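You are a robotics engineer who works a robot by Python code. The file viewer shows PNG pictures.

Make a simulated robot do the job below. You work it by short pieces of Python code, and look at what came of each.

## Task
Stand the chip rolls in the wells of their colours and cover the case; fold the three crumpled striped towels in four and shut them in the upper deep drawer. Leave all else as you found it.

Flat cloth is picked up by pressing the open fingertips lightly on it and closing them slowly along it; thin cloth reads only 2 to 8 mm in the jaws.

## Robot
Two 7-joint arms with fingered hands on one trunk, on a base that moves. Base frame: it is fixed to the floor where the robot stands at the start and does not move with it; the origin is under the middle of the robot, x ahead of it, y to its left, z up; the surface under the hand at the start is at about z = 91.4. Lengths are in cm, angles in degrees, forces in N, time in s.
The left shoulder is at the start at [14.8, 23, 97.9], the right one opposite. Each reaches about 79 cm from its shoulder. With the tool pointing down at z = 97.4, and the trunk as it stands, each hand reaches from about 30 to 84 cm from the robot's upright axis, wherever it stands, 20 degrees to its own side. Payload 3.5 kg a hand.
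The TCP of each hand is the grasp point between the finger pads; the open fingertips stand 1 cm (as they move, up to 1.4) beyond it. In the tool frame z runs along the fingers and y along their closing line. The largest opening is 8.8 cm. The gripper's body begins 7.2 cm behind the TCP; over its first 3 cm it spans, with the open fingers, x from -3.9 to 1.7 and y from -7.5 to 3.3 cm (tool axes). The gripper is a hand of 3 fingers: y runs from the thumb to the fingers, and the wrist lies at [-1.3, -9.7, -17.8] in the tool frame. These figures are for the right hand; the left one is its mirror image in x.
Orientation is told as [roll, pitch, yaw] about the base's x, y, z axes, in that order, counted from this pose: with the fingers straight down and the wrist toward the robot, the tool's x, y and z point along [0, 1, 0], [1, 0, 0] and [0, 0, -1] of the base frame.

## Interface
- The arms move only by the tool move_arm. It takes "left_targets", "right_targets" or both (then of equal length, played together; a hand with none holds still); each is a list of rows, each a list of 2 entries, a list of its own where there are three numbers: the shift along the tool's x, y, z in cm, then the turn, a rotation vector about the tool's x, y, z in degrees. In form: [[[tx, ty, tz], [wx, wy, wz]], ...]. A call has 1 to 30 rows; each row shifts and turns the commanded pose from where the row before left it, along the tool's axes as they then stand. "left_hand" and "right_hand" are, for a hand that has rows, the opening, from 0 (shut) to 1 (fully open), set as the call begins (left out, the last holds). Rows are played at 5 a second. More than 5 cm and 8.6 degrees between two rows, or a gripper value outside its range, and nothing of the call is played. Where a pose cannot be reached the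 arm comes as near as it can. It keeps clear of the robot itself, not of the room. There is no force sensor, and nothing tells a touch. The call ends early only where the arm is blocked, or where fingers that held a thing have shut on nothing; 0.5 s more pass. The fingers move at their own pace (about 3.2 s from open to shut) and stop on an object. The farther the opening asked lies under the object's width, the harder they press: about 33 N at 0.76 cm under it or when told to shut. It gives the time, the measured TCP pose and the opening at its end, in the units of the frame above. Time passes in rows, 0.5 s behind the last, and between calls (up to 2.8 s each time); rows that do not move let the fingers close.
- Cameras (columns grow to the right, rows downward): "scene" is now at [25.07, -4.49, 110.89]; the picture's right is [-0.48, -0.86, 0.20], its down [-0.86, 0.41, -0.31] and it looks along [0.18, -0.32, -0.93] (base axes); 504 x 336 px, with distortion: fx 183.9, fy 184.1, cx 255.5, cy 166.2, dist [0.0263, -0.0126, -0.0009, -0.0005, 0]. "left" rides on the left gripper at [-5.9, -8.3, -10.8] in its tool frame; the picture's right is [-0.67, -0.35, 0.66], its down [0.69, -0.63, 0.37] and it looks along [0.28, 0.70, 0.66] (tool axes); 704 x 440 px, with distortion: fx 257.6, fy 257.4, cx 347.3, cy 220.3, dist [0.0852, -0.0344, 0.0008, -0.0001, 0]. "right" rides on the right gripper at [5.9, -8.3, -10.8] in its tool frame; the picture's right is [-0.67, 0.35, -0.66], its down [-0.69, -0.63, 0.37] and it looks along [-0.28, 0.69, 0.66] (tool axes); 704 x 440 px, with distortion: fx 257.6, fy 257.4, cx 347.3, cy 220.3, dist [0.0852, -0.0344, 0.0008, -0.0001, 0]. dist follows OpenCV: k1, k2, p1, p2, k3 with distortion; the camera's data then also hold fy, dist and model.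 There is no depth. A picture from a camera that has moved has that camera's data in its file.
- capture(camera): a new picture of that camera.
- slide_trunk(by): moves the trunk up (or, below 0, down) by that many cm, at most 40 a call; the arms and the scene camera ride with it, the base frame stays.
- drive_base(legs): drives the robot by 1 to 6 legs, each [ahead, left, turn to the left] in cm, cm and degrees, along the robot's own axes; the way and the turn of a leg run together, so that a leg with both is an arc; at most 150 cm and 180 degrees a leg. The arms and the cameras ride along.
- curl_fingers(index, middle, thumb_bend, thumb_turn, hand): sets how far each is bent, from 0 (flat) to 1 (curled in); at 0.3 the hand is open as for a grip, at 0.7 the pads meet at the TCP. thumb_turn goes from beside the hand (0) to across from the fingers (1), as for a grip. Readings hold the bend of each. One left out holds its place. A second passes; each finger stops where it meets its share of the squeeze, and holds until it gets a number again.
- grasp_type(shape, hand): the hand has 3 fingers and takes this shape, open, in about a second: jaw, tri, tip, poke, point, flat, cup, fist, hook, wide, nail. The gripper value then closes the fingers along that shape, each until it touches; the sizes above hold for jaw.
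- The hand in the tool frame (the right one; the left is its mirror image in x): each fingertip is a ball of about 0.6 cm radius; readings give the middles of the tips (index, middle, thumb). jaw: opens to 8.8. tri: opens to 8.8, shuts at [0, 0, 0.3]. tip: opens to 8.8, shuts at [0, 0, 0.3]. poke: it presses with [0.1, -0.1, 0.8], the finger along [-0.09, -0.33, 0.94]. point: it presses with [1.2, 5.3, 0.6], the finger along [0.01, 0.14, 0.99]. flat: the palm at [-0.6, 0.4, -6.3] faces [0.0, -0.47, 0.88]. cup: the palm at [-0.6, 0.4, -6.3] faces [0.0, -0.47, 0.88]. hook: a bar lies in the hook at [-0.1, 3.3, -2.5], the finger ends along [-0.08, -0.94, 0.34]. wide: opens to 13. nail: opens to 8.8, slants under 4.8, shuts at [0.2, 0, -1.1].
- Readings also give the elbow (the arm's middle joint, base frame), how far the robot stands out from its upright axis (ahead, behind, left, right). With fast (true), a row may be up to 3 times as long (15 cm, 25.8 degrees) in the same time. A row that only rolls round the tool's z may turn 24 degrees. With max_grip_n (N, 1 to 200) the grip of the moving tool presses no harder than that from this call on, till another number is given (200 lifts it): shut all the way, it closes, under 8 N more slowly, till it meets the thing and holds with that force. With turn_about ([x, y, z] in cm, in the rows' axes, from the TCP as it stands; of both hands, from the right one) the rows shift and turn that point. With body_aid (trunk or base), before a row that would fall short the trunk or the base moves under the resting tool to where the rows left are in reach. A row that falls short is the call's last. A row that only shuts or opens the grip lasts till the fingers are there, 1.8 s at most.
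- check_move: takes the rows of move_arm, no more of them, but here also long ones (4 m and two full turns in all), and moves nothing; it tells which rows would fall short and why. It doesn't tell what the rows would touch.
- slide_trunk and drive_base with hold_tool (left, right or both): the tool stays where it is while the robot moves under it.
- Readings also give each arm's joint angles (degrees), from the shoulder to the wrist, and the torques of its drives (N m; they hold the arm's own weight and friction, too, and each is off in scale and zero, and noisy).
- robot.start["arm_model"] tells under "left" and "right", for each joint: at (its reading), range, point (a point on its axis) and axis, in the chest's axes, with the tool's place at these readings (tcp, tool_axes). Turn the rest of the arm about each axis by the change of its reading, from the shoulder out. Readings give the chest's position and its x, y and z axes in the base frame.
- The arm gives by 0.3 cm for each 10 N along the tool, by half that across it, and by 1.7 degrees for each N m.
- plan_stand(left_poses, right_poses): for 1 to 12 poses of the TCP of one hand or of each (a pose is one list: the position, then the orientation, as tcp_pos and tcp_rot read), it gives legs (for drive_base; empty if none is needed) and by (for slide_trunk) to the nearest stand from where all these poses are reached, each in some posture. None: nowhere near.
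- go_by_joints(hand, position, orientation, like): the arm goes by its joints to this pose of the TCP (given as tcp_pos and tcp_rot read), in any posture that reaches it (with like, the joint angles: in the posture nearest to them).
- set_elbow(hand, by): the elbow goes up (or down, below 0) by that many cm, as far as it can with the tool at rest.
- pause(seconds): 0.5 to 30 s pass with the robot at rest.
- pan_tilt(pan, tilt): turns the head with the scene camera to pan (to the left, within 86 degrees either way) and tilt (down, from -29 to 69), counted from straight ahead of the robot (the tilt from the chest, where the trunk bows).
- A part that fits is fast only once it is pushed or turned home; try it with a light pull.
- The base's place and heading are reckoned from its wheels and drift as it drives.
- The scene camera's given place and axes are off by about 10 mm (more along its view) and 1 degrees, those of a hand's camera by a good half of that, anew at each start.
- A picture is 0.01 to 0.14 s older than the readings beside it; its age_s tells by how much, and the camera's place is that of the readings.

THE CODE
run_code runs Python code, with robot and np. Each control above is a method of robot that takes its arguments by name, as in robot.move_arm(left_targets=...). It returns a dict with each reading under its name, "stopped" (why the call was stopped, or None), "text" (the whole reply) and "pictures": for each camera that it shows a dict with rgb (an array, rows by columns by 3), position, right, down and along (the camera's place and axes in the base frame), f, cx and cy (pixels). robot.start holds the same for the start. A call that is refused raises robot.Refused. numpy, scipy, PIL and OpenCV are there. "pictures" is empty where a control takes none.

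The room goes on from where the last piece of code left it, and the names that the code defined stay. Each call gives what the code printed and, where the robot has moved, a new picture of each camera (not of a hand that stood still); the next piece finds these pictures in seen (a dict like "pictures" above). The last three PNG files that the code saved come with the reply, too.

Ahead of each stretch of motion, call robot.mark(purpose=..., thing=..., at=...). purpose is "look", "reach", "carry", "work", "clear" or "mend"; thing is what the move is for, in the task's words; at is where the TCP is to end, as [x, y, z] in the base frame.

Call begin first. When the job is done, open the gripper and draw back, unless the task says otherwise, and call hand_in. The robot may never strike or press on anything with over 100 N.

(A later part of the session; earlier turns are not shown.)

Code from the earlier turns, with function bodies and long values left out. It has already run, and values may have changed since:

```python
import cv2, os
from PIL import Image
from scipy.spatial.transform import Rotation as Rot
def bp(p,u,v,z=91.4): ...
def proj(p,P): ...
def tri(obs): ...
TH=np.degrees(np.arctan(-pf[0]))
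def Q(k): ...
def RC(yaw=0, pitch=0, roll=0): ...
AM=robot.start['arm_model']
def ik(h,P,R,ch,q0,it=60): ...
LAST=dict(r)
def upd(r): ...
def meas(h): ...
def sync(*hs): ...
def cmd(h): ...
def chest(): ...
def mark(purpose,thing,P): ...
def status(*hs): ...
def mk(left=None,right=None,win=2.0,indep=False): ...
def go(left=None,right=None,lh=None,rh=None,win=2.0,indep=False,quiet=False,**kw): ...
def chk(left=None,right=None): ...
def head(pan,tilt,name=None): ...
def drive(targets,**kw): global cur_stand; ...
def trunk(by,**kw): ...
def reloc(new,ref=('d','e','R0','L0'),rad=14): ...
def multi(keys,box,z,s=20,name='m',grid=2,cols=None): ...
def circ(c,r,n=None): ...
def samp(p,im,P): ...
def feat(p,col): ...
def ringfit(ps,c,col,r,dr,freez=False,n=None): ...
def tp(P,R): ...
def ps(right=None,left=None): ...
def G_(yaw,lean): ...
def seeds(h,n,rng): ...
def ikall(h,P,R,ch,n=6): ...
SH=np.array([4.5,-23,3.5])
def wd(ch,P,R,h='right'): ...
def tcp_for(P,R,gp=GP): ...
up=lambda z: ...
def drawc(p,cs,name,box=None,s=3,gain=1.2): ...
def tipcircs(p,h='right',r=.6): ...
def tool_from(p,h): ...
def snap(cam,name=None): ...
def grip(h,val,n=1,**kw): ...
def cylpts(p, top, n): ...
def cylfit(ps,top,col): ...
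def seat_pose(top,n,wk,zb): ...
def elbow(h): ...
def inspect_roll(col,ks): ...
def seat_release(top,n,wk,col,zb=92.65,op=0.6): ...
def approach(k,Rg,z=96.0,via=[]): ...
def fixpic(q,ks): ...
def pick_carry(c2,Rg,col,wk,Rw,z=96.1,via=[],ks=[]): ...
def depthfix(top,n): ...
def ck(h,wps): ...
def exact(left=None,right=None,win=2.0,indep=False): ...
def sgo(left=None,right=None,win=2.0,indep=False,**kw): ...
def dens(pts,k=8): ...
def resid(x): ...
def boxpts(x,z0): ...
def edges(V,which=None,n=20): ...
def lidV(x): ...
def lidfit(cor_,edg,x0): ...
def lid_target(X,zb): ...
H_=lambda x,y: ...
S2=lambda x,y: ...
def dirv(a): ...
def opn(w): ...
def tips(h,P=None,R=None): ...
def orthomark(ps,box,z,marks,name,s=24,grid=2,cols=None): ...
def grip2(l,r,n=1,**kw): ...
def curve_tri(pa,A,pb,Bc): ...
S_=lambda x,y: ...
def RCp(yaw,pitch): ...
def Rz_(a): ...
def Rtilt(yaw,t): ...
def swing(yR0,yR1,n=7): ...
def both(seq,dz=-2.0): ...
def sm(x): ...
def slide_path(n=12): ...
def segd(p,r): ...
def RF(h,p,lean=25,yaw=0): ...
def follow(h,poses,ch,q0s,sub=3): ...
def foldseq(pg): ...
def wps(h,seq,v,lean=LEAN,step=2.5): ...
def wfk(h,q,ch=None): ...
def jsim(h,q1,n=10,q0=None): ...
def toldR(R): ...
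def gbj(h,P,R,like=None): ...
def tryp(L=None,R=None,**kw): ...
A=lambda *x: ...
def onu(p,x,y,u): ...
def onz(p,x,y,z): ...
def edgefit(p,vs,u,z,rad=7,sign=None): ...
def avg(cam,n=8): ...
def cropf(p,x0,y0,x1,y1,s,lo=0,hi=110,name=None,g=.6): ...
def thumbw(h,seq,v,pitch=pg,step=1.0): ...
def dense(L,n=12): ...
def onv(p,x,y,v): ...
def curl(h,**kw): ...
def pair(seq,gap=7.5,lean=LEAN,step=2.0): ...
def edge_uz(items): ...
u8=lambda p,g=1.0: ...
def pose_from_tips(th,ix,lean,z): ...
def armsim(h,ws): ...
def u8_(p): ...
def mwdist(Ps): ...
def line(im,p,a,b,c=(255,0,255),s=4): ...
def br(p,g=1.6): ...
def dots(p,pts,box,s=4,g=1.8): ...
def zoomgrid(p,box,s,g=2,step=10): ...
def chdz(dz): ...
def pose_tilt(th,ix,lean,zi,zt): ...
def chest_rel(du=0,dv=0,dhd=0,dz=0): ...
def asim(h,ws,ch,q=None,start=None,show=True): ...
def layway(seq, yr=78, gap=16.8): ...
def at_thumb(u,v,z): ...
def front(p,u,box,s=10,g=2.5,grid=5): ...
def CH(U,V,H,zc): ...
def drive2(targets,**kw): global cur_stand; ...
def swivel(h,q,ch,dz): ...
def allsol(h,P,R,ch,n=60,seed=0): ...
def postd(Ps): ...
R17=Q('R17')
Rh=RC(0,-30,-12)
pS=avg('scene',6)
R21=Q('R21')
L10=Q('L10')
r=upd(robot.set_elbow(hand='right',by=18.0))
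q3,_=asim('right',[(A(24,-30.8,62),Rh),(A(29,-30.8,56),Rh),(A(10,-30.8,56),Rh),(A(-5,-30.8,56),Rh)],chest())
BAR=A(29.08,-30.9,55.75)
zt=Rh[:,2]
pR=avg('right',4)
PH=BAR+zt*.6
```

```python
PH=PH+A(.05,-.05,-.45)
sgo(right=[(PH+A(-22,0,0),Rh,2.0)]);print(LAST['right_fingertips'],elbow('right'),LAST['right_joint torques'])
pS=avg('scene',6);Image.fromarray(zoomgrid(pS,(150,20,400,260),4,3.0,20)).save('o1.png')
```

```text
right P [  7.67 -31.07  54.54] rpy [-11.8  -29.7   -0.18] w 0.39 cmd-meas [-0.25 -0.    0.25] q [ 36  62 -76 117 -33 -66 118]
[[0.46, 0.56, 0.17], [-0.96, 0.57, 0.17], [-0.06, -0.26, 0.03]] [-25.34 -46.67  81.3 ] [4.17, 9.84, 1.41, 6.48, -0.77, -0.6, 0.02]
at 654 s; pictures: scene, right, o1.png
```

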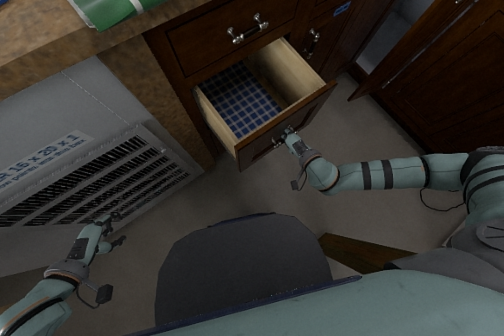

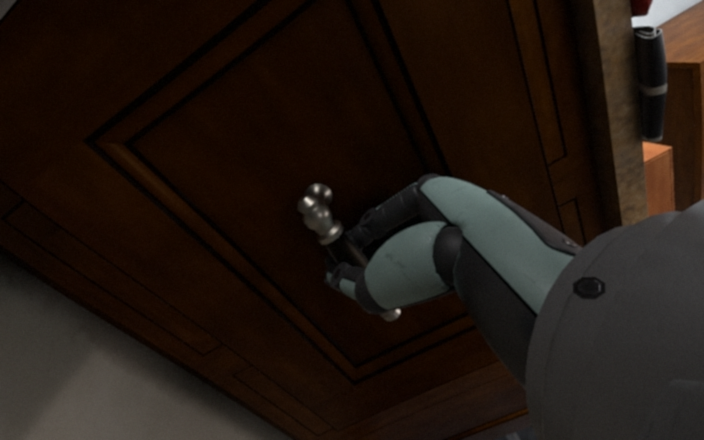

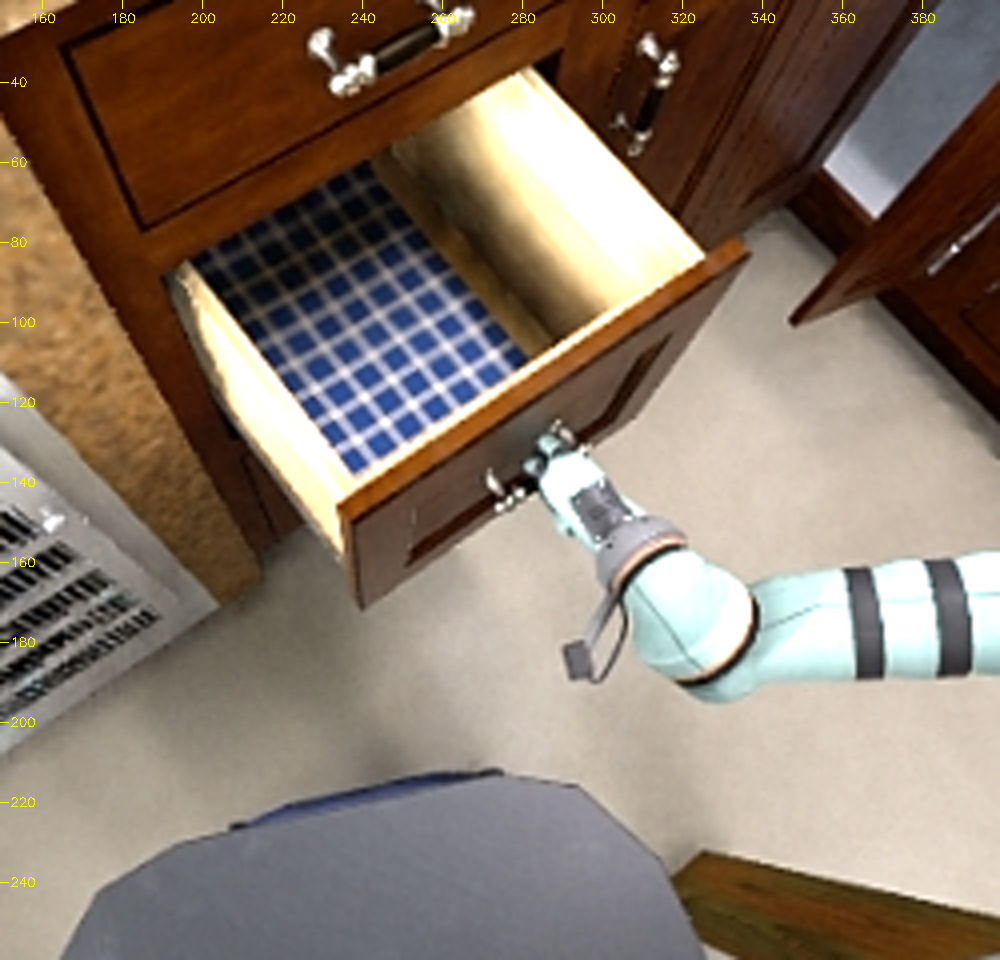

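```python
print(pS['position'])
for z in[40,55,68]:print(z,[np.round(bp(pS,*x,z)[:2],1) for x in[(208,226),(275,212.5),(294,217),(314,234)]])
print('front top',bp(pS,235.5,147,68),bp(pS,336,83,68))
print('right wall top at the face',onu(pS,279,37,31.3),onu(pS,283,37,31.3),' left',onu(pS,191,89,31.3),onu(pS,196,85,31.3))
for z in[44,45,46,47]:print(z,'floor right',bp(pS,244,60,z),bp(pS,289,105,z),'liner',bp(pS,241,61,z),bp(pS,282,110,z))
for z in[44.5]:orthomark([br(pS,2.5)],(5,50,-52,-8),z,[],'o1',s=20,grid=2)
```

```text
[ -4.11  -6.06 111.96]
40 [array([0.4, 7.3]), array([-10.6, -15.6]), array([-16.3, -20.5]), array([-25.5, -22.6])]
55 [array([-0.6,  4.5]), array([ -9.3, -13.6]), array([-13.7, -17.5]), array([-21. , -19.2])]
68 [array([-1.4,  2.1]), array([ -8.1, -11.9]), array([-11.5, -14.9]), array([-17.2, -16.2])]
front top [ 10.49 -13.7   68.  ] [  9.76 -48.08  68.  ]
right wall top at the face [ 31.3  -44.14  68.32] [ 31.3  -45.89  67.49]  left [ 31.3  -13.56  67.42] [ 31.3  -15.26  67.83]
44 floor right [ 49.62 -44.34  44.  ] [ 20.81 -46.92  44.  ] liner [ 49.92 -42.93  44.  ] [ 20.67 -43.01  44.  ]
45 floor right [ 48.83 -43.78  45.  ] [ 20.44 -46.32  45.  ] liner [ 49.13 -42.39  45.  ] [ 20.3  -42.46  45.  ]
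46 floor right [ 48.04 -43.22  46.  ] [ 20.08 -45.71  46.  ] liner [ 48.33 -41.84  46.  ] [ 19.94 -41.92  46.  ]
47 floor right [ 47.25 -42.65  47.  ] [ 19.71 -45.11  47.  ] liner [ 47.54 -41.3   47.  ] [ 19.57 -41.37  47.  ]
at 654 s; pictures: o1.png
```

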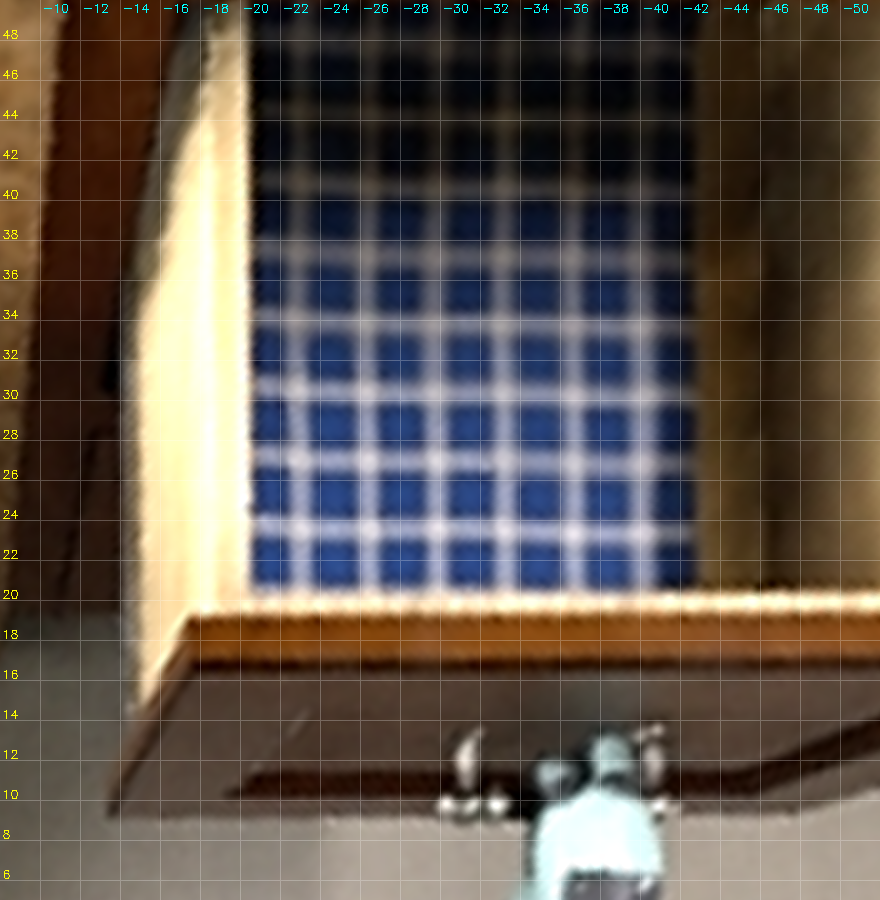

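```python
import inspect
print(status() if callable(status) else status)
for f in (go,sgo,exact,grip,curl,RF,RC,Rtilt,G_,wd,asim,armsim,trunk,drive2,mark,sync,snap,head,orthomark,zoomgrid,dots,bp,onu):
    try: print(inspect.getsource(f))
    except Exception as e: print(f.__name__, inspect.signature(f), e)
print(cmd, meas)
```

```text
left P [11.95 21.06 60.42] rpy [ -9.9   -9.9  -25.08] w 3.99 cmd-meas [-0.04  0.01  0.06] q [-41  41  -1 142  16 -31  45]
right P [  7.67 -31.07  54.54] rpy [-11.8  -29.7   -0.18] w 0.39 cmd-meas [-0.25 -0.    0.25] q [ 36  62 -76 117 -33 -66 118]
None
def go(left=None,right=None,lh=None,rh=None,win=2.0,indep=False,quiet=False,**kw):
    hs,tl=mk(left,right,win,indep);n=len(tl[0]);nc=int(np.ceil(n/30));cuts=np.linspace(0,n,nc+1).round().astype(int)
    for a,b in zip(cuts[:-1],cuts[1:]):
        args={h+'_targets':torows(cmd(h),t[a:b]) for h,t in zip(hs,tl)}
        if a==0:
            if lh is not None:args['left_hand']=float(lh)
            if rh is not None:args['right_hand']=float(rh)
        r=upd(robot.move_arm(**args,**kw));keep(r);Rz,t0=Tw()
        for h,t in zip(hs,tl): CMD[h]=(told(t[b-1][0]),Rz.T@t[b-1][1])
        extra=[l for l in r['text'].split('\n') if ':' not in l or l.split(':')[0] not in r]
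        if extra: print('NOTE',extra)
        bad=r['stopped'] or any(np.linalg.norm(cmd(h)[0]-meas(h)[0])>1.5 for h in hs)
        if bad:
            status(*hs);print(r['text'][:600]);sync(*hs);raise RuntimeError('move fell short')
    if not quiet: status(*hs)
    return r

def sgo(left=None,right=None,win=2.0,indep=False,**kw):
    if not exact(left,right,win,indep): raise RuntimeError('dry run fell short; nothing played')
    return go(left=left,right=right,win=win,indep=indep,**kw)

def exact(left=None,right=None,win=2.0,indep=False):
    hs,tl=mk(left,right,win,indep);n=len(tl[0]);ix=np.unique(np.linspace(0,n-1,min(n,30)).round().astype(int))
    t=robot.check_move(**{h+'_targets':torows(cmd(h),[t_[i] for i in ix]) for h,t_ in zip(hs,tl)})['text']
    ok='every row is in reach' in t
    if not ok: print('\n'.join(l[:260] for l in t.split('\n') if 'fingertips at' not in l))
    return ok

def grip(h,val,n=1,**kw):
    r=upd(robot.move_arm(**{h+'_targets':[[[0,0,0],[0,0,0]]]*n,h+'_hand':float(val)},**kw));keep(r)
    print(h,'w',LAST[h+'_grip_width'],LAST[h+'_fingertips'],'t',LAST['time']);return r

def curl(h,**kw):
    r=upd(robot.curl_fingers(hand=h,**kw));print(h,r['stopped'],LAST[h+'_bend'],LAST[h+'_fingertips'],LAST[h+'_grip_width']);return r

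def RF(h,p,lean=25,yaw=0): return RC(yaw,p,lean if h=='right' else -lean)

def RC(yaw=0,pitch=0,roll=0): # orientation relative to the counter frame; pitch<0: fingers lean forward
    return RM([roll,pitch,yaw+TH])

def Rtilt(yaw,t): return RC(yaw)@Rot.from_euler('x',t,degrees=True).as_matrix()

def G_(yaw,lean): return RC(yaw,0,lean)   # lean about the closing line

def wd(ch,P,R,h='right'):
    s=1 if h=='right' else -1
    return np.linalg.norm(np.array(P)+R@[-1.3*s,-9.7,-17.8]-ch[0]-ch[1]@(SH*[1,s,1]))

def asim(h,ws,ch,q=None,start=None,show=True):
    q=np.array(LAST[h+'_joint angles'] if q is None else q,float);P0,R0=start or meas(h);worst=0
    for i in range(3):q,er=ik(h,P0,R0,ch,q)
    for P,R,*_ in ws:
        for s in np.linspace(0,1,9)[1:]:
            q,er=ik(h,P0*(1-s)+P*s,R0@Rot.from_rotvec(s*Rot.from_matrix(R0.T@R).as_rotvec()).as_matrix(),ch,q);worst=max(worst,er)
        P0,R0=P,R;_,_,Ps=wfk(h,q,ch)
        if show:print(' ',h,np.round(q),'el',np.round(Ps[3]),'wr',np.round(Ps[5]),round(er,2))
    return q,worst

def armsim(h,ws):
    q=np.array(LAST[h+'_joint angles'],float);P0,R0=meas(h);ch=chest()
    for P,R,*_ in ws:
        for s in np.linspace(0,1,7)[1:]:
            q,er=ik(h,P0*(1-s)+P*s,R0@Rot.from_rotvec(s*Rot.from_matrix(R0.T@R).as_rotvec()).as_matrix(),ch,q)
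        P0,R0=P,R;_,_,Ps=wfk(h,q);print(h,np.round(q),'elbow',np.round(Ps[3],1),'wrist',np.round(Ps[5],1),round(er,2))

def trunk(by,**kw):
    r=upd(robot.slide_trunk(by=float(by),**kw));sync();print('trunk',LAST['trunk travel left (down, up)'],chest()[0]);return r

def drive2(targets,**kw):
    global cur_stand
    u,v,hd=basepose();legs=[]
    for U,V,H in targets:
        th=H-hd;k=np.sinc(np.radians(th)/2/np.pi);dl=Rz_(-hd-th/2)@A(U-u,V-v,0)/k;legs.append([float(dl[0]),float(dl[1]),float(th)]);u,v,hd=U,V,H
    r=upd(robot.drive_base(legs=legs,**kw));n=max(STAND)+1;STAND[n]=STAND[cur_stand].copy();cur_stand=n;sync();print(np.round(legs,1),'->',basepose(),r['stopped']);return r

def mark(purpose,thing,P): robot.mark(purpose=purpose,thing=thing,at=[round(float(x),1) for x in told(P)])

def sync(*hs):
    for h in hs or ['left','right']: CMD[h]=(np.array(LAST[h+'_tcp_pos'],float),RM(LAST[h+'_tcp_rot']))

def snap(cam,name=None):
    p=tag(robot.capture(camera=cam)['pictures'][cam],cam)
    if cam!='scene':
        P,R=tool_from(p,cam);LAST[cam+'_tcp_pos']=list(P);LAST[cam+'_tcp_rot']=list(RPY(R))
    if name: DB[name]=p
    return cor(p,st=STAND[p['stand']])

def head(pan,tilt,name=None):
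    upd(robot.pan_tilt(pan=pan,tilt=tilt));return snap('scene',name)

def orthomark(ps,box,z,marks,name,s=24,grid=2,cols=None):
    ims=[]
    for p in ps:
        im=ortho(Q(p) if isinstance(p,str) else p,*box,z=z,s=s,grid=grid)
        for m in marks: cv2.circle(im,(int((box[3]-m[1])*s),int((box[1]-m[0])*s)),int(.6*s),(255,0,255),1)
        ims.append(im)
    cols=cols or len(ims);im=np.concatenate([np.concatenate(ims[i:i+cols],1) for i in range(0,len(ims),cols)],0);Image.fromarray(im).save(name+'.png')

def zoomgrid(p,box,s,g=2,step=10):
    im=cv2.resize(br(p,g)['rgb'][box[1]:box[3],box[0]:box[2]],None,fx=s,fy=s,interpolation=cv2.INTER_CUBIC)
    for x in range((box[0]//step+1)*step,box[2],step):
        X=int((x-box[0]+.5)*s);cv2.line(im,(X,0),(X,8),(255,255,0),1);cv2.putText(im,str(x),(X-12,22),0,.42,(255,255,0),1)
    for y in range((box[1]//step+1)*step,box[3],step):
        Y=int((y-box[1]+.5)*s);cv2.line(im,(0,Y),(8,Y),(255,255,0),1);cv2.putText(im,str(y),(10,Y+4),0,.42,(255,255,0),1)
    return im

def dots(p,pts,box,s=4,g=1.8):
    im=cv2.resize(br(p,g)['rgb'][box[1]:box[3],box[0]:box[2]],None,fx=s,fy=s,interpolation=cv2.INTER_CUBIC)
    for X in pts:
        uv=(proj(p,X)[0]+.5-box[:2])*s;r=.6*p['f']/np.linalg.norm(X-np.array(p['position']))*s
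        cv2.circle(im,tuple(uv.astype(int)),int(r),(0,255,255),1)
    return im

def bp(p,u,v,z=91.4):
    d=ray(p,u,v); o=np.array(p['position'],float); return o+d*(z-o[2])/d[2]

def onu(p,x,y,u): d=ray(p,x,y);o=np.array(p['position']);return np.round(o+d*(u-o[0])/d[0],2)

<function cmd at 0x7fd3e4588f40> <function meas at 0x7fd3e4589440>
at 654 s; pictures: none, as the robot has not moved
```

```python
ps=snap('scene','w0');pr=snap('right','w0r');pl=snap('left','w0l')
Image.fromarray(cv2.resize(br(ps,1.5)['rgb'],None,fx=2.5,fy=2.5,interpolation=cv2.INTER_CUBIC)).save('a.png')
Image.fromarray(cv2.resize(br(pr,1.8)['rgb'],None,fx=1.6,fy=1.6,interpolation=cv2.INTER_CUBIC)).save('b.png')
Image.fromarray(cv2.resize(br(pl,1.8)['rgb'],None,fx=1.6,fy=1.6,interpolation=cv2.INTER_CUBIC)).save('c.png')
print(ps['position'],pr['position'],pl['position'])
print(SH,TH)
```

```text
[ -4.11  -6.06 111.96] [ -4.91 -22.4   59.19] [ 1.82 22.41 70.43]
[  4.5 -23.    3.5] 0.0
at 654 s; pictures: a.png, b.png, c.png
```

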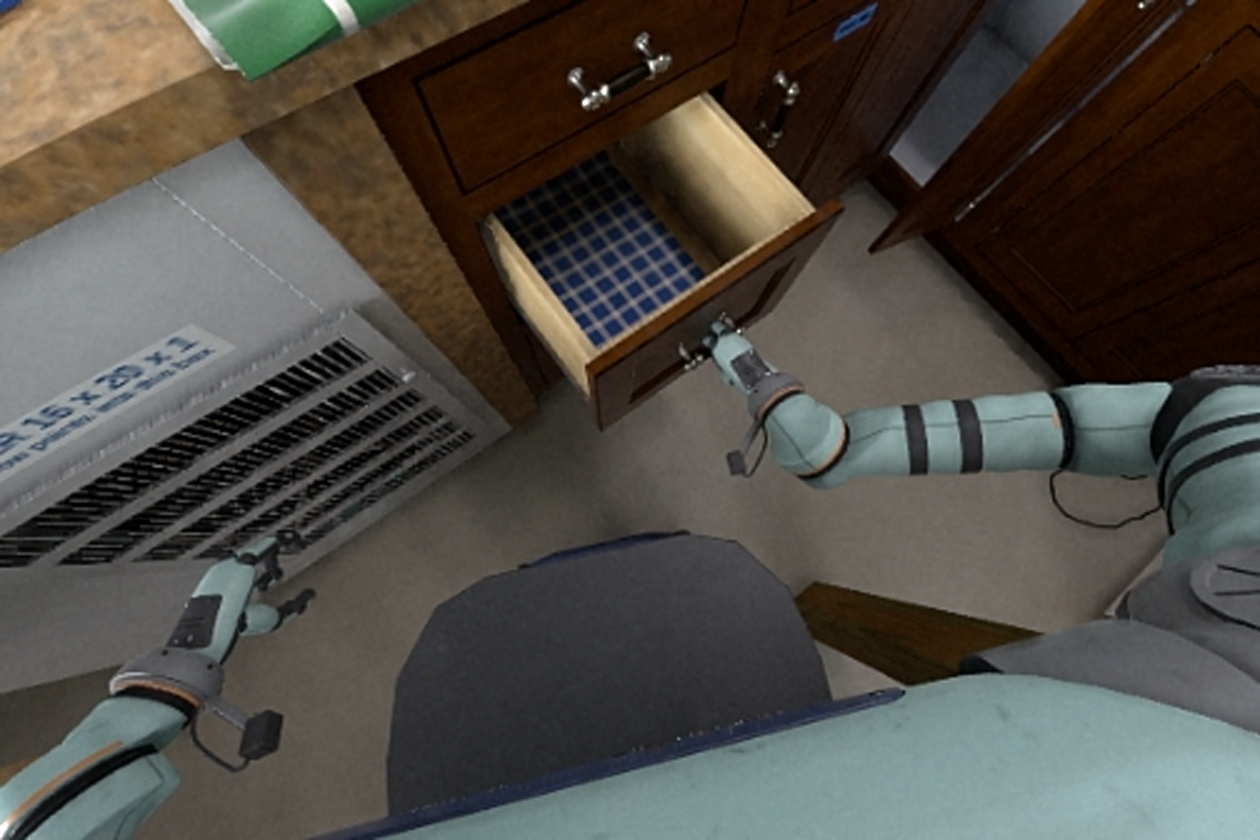

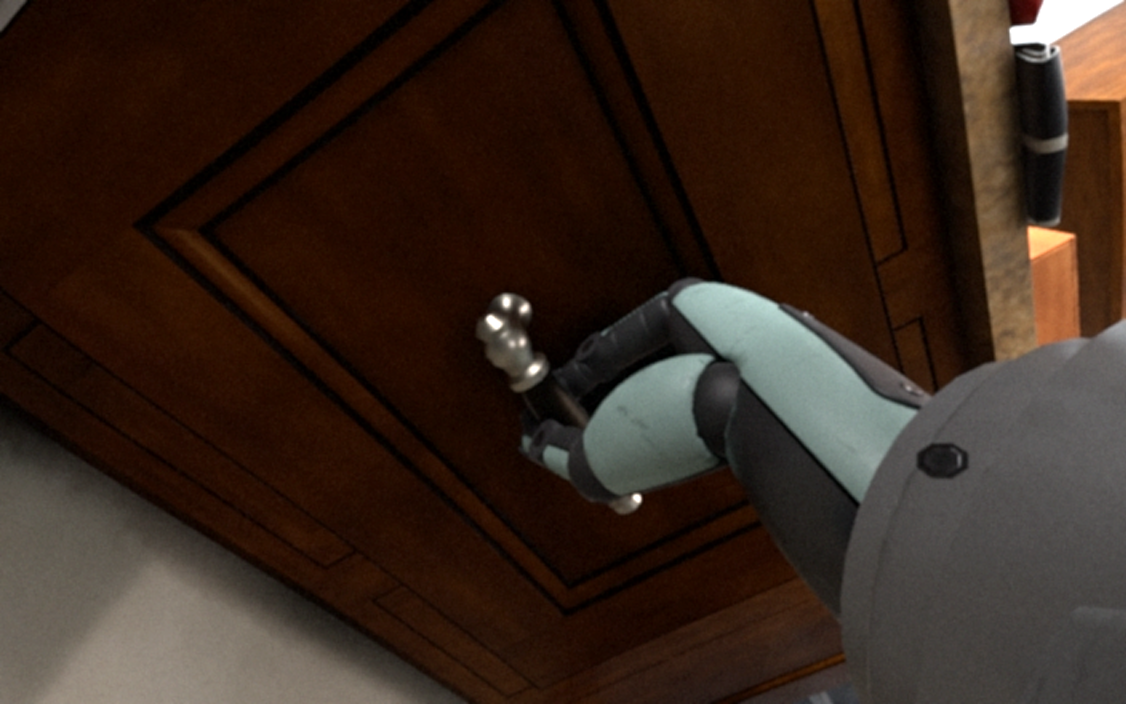

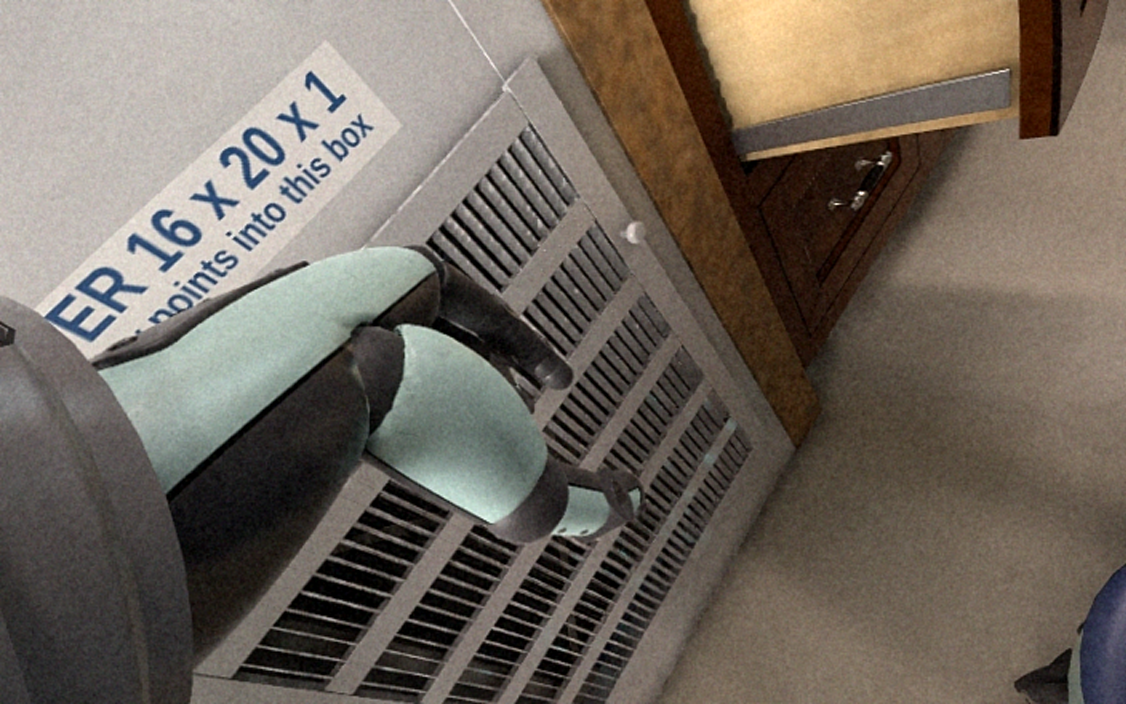

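```python
mark('work','pull the upper deep drawer open',PH+A(-32,0,0))
for d in (27,29.5,32):
    go(right=[(PH+A(-d,0,0),Rh,1.0)],quiet=True)
    e=cmd('right')[0]-meas('right')[0];print(d,np.round(e,2),LAST['right_grip_width'],np.round(elbow('right'),1),postd(wfk('right',LAST['right_joint angles'])[2]))
    if e[0]<-.8: break
OPEN=PH[0]-meas('right')[0][0];print(OPEN)
ps=snap('scene','w1');pl=snap('left','w1l')
Image.fromarray(cv2.resize(br(ps,1.5)['rgb'],None,fx=2.5,fy=2.5,interpolation=cv2.INTER_CUBIC)).save('a.png')
Image.fromarray(cv2.resize(br(pl,1.8)['rgb'],None,fx=1.6,fy=1.6,interpolation=cv2.INTER_CUBIC)).save('c.png')
```

```text
27 [-0.31  0.02  0.26] 0.39 [-28.4 -47.   82.5] 11.1
29.5 [-0.31  0.02  0.25] 0.33 [-29.9 -47.1  83.2] 9.5
32 [-0.25  0.03  0.25] 0.31 [-31.2 -47.1  84. ] 8.3
31.75330815557531
at 658 s; pictures: scene, right, a.png, c.png
```

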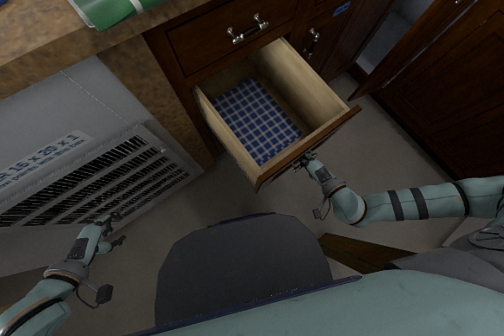

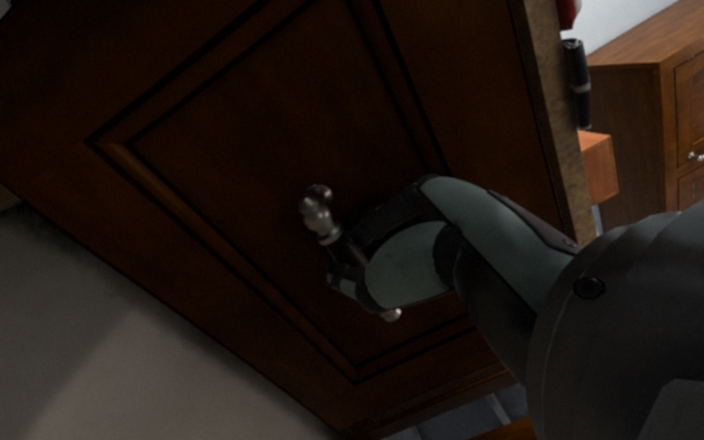

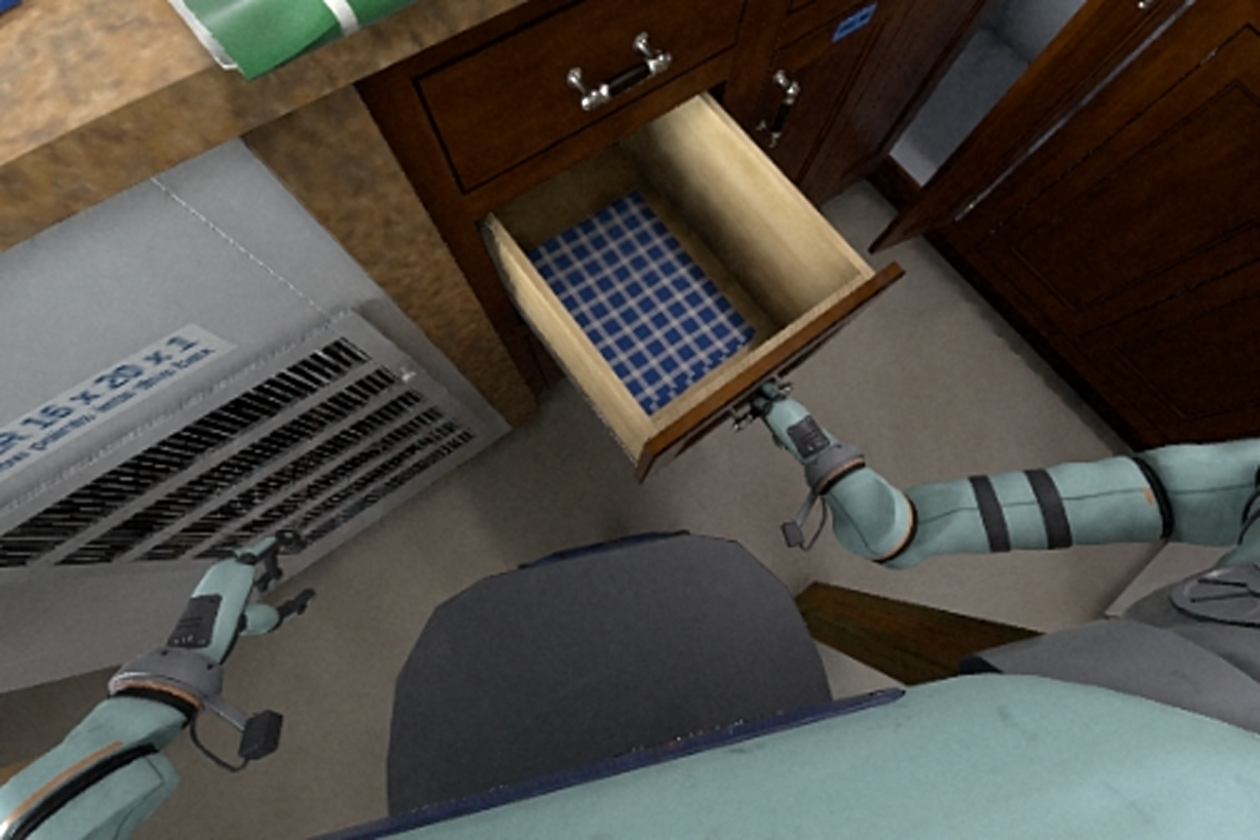

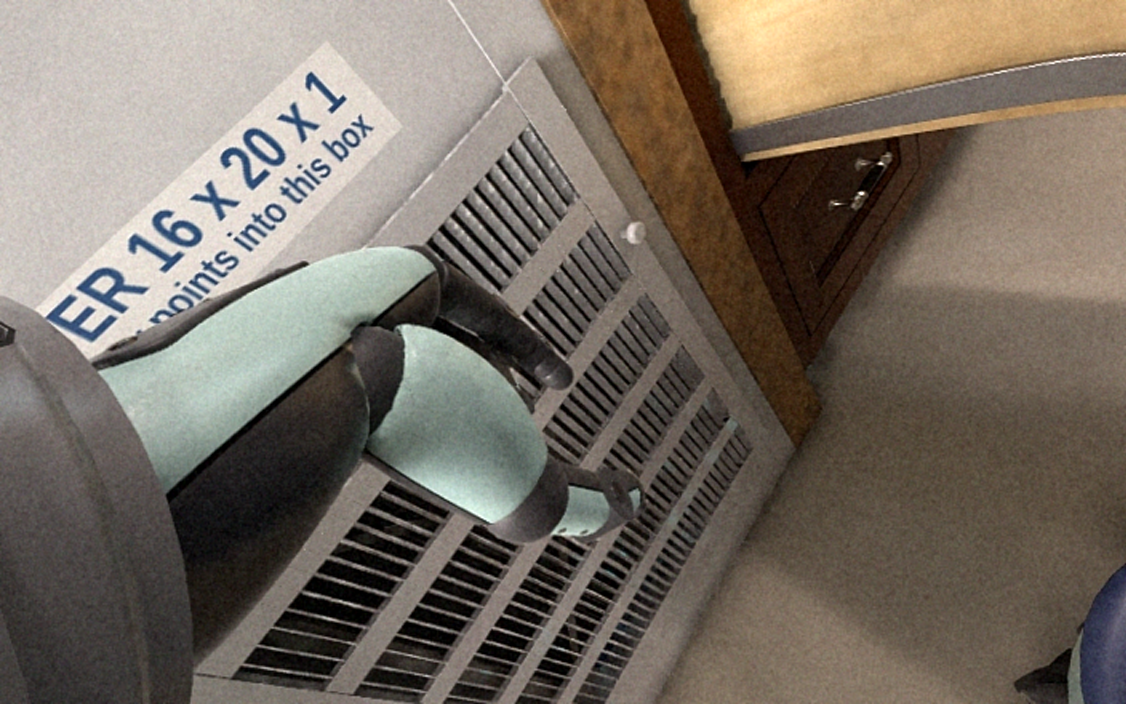

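```python
p1=Q('w1');p0=Q('w0')
Image.fromarray(zoomgrid(p1,(180,25,370,200),6,2.2,10)).save('a.png')
orthomark([br(p1,2.2)],(-6,50,-54,-8),45,[],'b',s=16,grid=2)
orthomark([br(p1,2.2)],(-6,50,-54,-8),67,[],'c',s=16,grid=2)
```

```text
at 658 s; pictures: a.png, b.png, c.png
```

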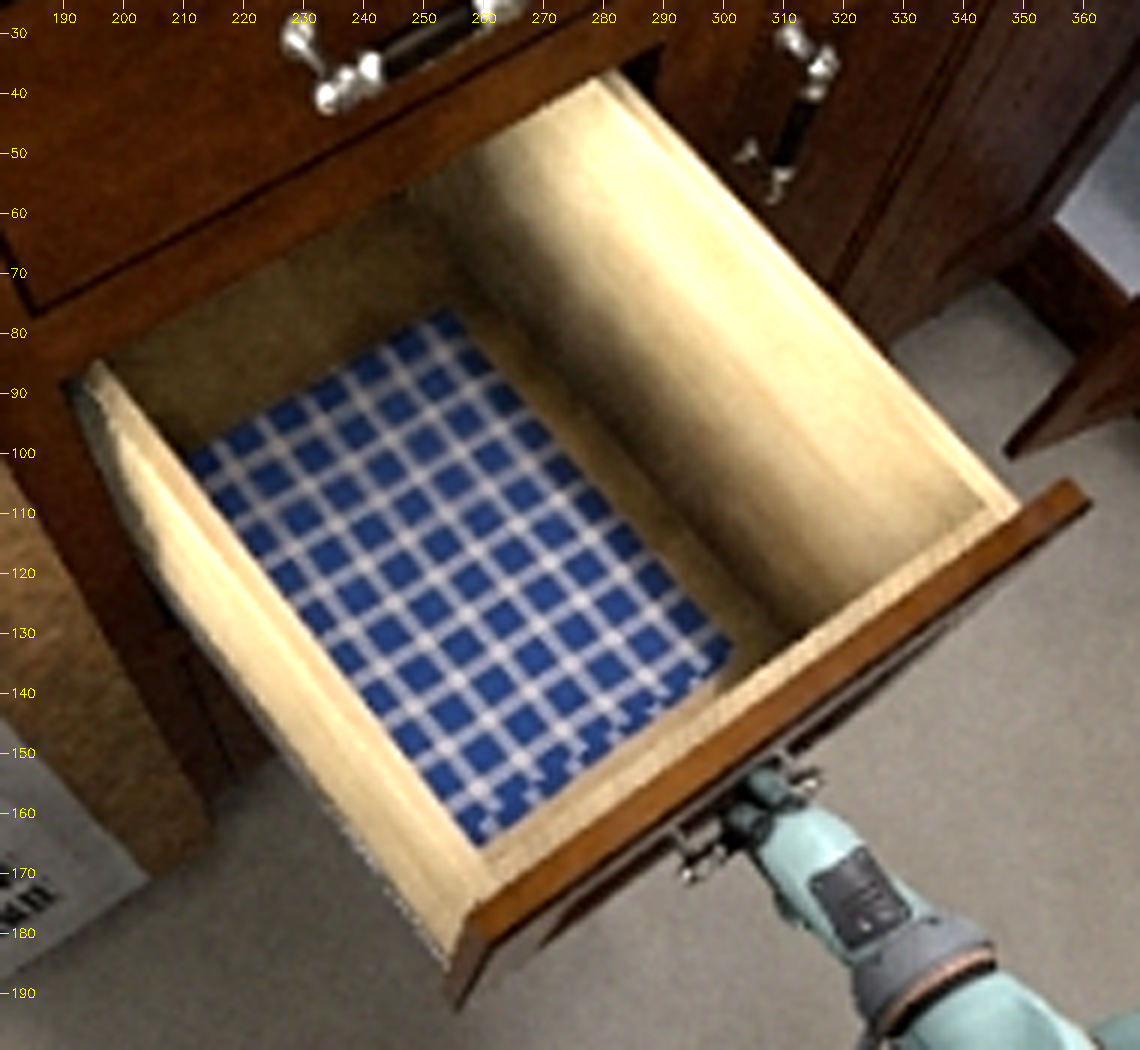

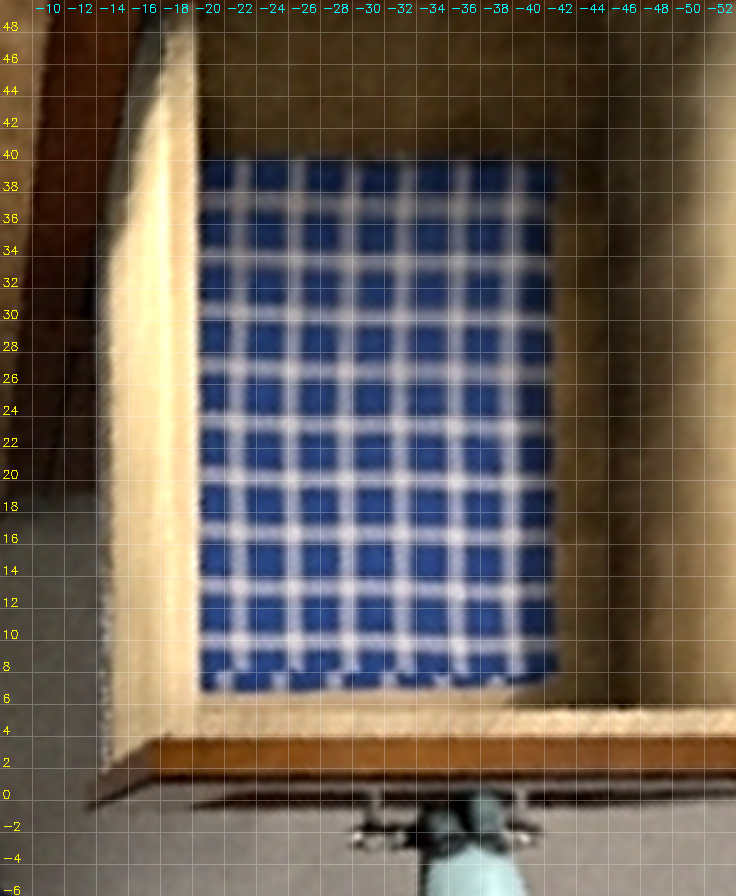

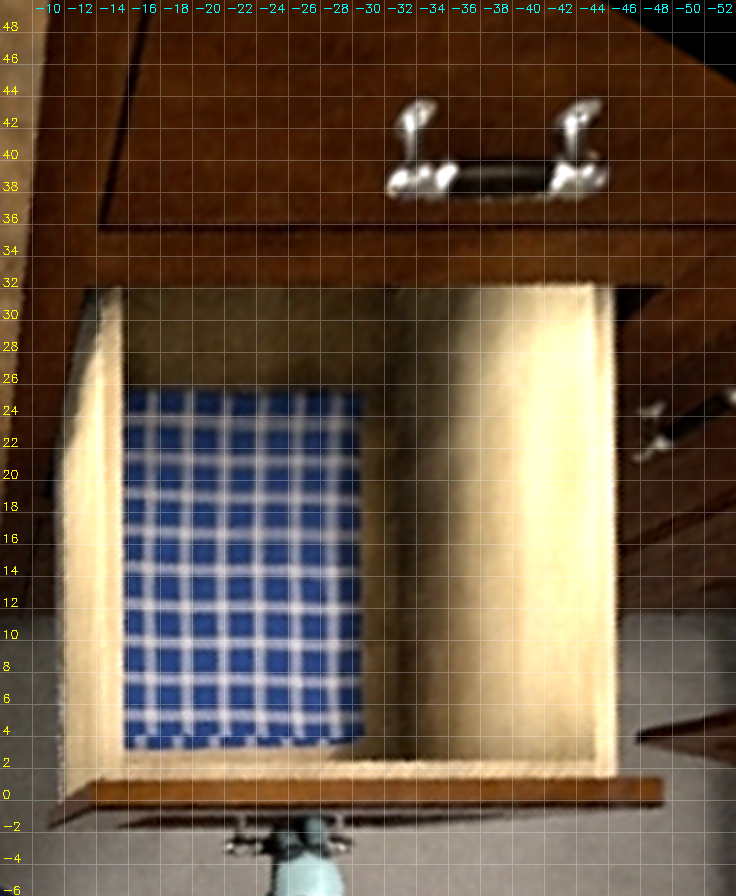

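```python
orthomark([br(p0,2.2),br(p1,2.2)],(0,54,-50,-14),45,[],'b',s=18,grid=2)
from scipy.signal import find_peaks
for p in (p0,p1):
    us=np.arange(4,54,.05);prof=0
    for v in np.arange(-36,-24,.25):
        uv=proj(p,np.c_[us,np.full_like(us,v),np.full_like(us,45)]).astype(np.float32)
        prof=prof+cv2.remap(p['rgb'][...,0].astype(np.float32),uv[None,:,0],uv[None,:,1],cv2.INTER_CUBIC)[0]
    pk,_=find_peaks(prof,prominence=prof.max()*.04);print(np.round(us[pk],2))
ims=[zoomgrid(p1,(245,120,315,180),12,2.4,5)]
Image.fromarray(ims[0]).save('a.png')
```

```text
[11.7  18.   19.6  23.3  26.7  30.05 33.5  36.85 40.2  43.75 47.3  51.55]
[ 5.1   9.9  13.25 16.6  20.   23.45 26.8  30.15 33.65 37.2  44.75 51.5 ]
at 658 s; pictures: b.png, a.png
```

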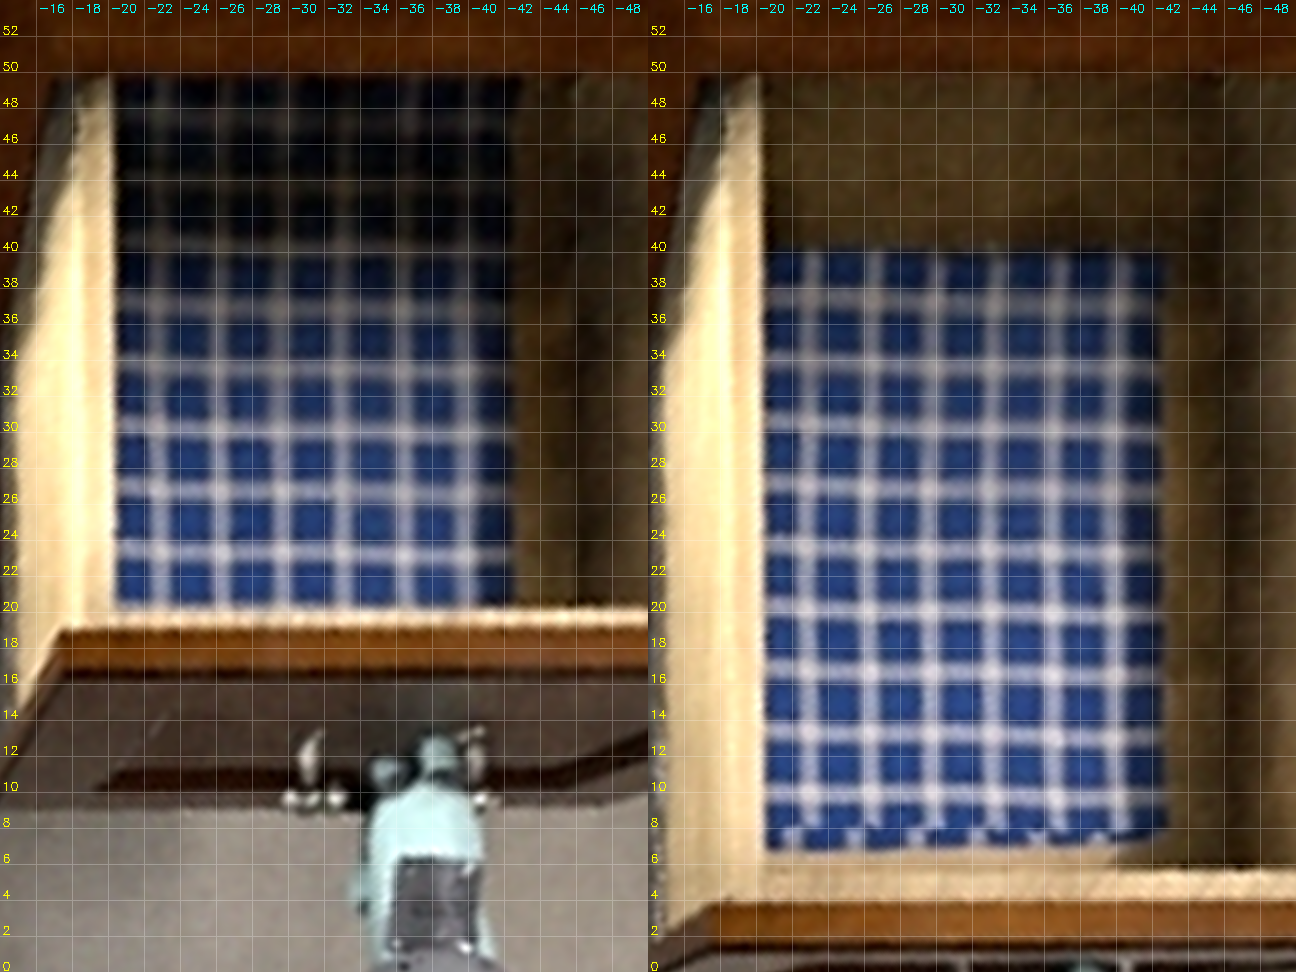

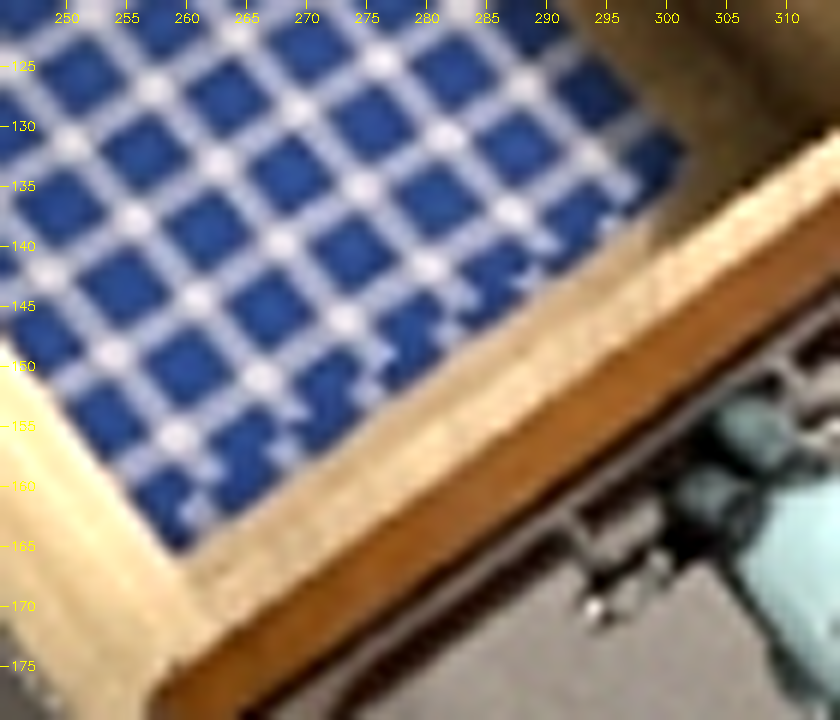

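```python
print(np.array(AM['right']['range']))
UF=31.3-OPEN
BOX={'front':(A(UF,-49.3,43),A(UF+1.9,-13,68)),'frontin':(A(UF+1.9,-46.5,44),A(UF+3.1,-14.4,67)),
 'lwall':(A(UF+1.9,-15.7,44),A(60,-14.3,67)),'rwall':(A(UF+1.9,-46.5,44),A(60,-45.1,67)),
 'cab':(A(31.3,-90,67.5),A(90,-8,87.5)),'hndl':(A(28,-37,78),A(31.3,-24,80)),'slab':(A(28.4,-90,87.5),A(90,60,91.47)),
 'post':(A(-50,-38.5,0),A(-39.5,-27.5,250))}
def bd(X,b): return np.linalg.norm(X-np.clip(X,*b),axis=-1)
def clear(h,q,ch):
    P,R,Ps=wfk(h,q,ch);s=np.linspace(0,1,12)[:,None];m=1 if h=='right' else -1
    parts={'up':(Ps[1]*(1-s)+Ps[3]*s,5.5),'fore':(Ps[3]*(1-s)+Ps[5]*s,4.2),'wr':(Ps[5][None],4.8),
      'collar':((P+R@[-1.0*m,-6,-13])[None],4.6),'back':(np.array([P+R@[-.6*m,y,z] for y,z in((-2.5,-10),(.5,-7.5))]),3.),'cam':((P+R@[6.2*m,-9,-11.5])[None],2.6)}
    out=[]
    for n,(X,r) in parts.items():
        for k,b in BOX.items(): out.append((round(float(bd(X,b).min()-r),1),n,k))
    return sorted(out)
def psim(h,ws,ch=None,q=None,start=None,show=True):
    ch=ch or chest();q=np.array(LAST[h+'_joint angles'] if q is None else q,float);P0,R0=start or meas(h)
    for i in range(3):q,er=ik(h,P0,R0,ch,q)
    W=0;Cm=99
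    for P,R,*_ in ws:
        worst=0;cm=[(99,)]
        for s in np.linspace(0,1,9)[1:]:
            q,er=ik(h,P0*(1-s)+P*s,R0@Rot.from_rotvec(s*Rot.from_matrix(R0.T@R).as_rotvec()).as_matrix(),ch,q);worst=max(worst,er)
            c=clear(h,q,ch)
            if c[0][0]<cm[0][0]:cm=c
        P0,R0=P,R;Ps=wfk(h,q,ch)[2];W=max(W,worst);Cm=min(Cm,cm[0][0])
        if show:print(np.round(P,1),np.round(q).astype(int),'el',np.round(Ps[3]),round(worst,2),cm[:2])
    return q,W,Cm
P0_=cmd('right')[0]
def cyc(vp,vl,lean,L=17.5,u0=6,pe=12,ue=None):
    ue=ue or u0+L+.5
    return [(A(20,vp,91.5),RF('right',-82,lean)),(A(28.3,vp,91.7),RF('right',-82,lean)),(A(25,vp,99),RF('right',-60,lean)),(A(19,vp,91.5+L-2),RF('right',-35,lean)),
     (A(12,vl,92),RF('right',-20,lean)),(A(u0+1,vl,72),RF('right',5,lean)),(A(u0+1,vl,45.5+L+1),RF('right',pe,lean)),(A((u0+ue)/2+2,vl,46+L/2),RF('right',pe,lean)),(A(ue,vl,47.5),RF('right',pe,lean))]
pre=[(P0_-4*zt,Rh),(A(-3,-30,74),RF('right',-40,0))]
for nm,c in(('green',cyc(-10,-23,22)),('dark',cyc(-42.5,-38,-3))):
    print(nm);psim('right',pre+c)
```

```text
[[ -66.  170.]
 [ -23.  147.]
 [-147.  147.]
 [   2.  144.]
 [-164.  164.]
 [-164.  164.]
 [-172.  172.]]
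green
[ -4.5 -30.2  58.2] [ 22  75 -81 131 -46 -76 127] el [-33. -48.  86.] 0.0 [(2.4, 'back', 'front'), (4.3, 'back', 'frontin')]
[ -3. -30.  74.] [-32  52   2 141  28   6   6] el [-50. -34.  86.] 3.4 [(-5.5, 'up', 'post'), (-4.2, 'fore', 'post')]
[ 20.  -10.   91.5] [ 15 -20 -17 130  75 -42 -54] el [-21. -10.  69.] 4.29 [(-5.5, 'up', 'post'), (-4.2, 'fore', 'post')]
[ 28.3 -10.   91.7] [ 32 -20 -10 113  76 -35 -58] el [-13. -12.  70.] 0.02 [(3.9, 'back', 'slab'), (4.2, 'fore', 'front')]
[ 25. -10.  99.] [ 49 -20 -10 131  35 -76  15] el [ -7. -14.  73.] 0.02 [(2.6, 'up', 'front'), (3.9, 'fore', 'front')]
[ 19. -10. 107.] [  86  -14    2  132   82 -161   92] el [  5. -17.  86.] 0.03 [(2.3, 'up', 'front'), (3.6, 'fore', 'front')]
[ 12. -23.  92.] [  55   47    0  141   98 -104   79] el [-14. -45.  82.] 1.16 [(7.5, 'up', 'front'), (8.8, 'fore', 'front')]
[  7. -23.  72.] [  26   21   -2  139   90 -128   68] el [-22. -32.  69.] 1.42 [(9.6, 'back', 'front'), (9.9, 'back', 'frontin')]
[  7. -23.  64.] [  20   14   -5  128   78 -122   54] el [-24. -28.  68.] 0.03 [(4.1, 'back', 'frontin'), (4.3, 'back', 'front')]
[ 17.  -23.   54.8] [ 31   7  -6  96  59 -97  31] el [-17. -26.  68.] 0.0 [(-1.3, 'fore', 'front'), (-0.2, 'fore', 'frontin')]
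[ 24.  -23.   47.5] [ 45   5  -7  62  52 -73  14] el [-10. -26.  71.] 0.0 [(-3.8, 'fore', 'front'), (-2.8, 'fore', 'frontin')]
dark
[ -4.5 -30.2  58.2] [ 22  75 -81 131 -46 -76 127] el [-33. -48.  86.] 0.0 [(2.4, 'back', 'front'), (4.3, 'back', 'frontin')]
[ -3. -30.  74.] [-32  52   2 141  28   6   6] el [-50. -34.  86.] 3.4 [(-5.5, 'up', 'post'), (-4.2, 'fore', 'post')]
[ 20.  -42.5  91.5] [ 25  37   4 117  19   2  20] el [-25. -39.  73.] 2.84 [(-5.5, 'up', 'post'), (-4.2, 'fore', 'post')]
[ 28.3 -42.5  91.7] [ 40  33  -3 102  17   4  18] el [-17. -39.  74.] 0.03 [(4.7, 'back', 'slab'), (7.7, 'fore', 'front')]
[ 25.  -42.5  99. ] [ 47  56  -1 117  44 -40  39] el [-19. -48.  84.] 0.0 [(5.4, 'back', 'slab'), (8.9, 'fore', 'front')]
[ 19.  -42.5 107. ] [ 70  84  -9 114  92 -68  46] el [-21. -51. 100.] 0.0 [(11.5, 'up', 'post'), (16.3, 'back', 'slab')]
[ 12. -38.  92.] [ 39  93   1 135  86 -65  57] el [-28. -51.  99.] 0.0 [(7.5, 'up', 'post'), (12.4, 'fore', 'post')]
[  7. -38.  72.] [ 36  80 -24 132  77 -75  55] el [-27. -50.  92.] 0.0 [(7.4, 'up', 'post'), (12.3, 'fore', 'post')]
[  7. -38.  64.] [ 37  70 -33 123  71 -78  52] el [-25. -49.  86.] 0.02 [(4.7, 'back', 'frontin'), (5.1, 'back', 'rwall')]
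[ 17.  -38.   54.8] [ 48  48 -41  92  62 -71  38] el [-16. -44.  79.] 0.0 [(2.4, 'collar', 'rwall'), (3.7, 'fore', 'front')]
[ 24.  -38.   47.5] [ 58  32 -45  58  59 -56  21] el [ -9. -38.  77.] 0.0 [(0.9, 'fore', 'front'), (1.5, 'fore', 'frontin')]
at 658 s; pictures: none, as the robot has not moved
```

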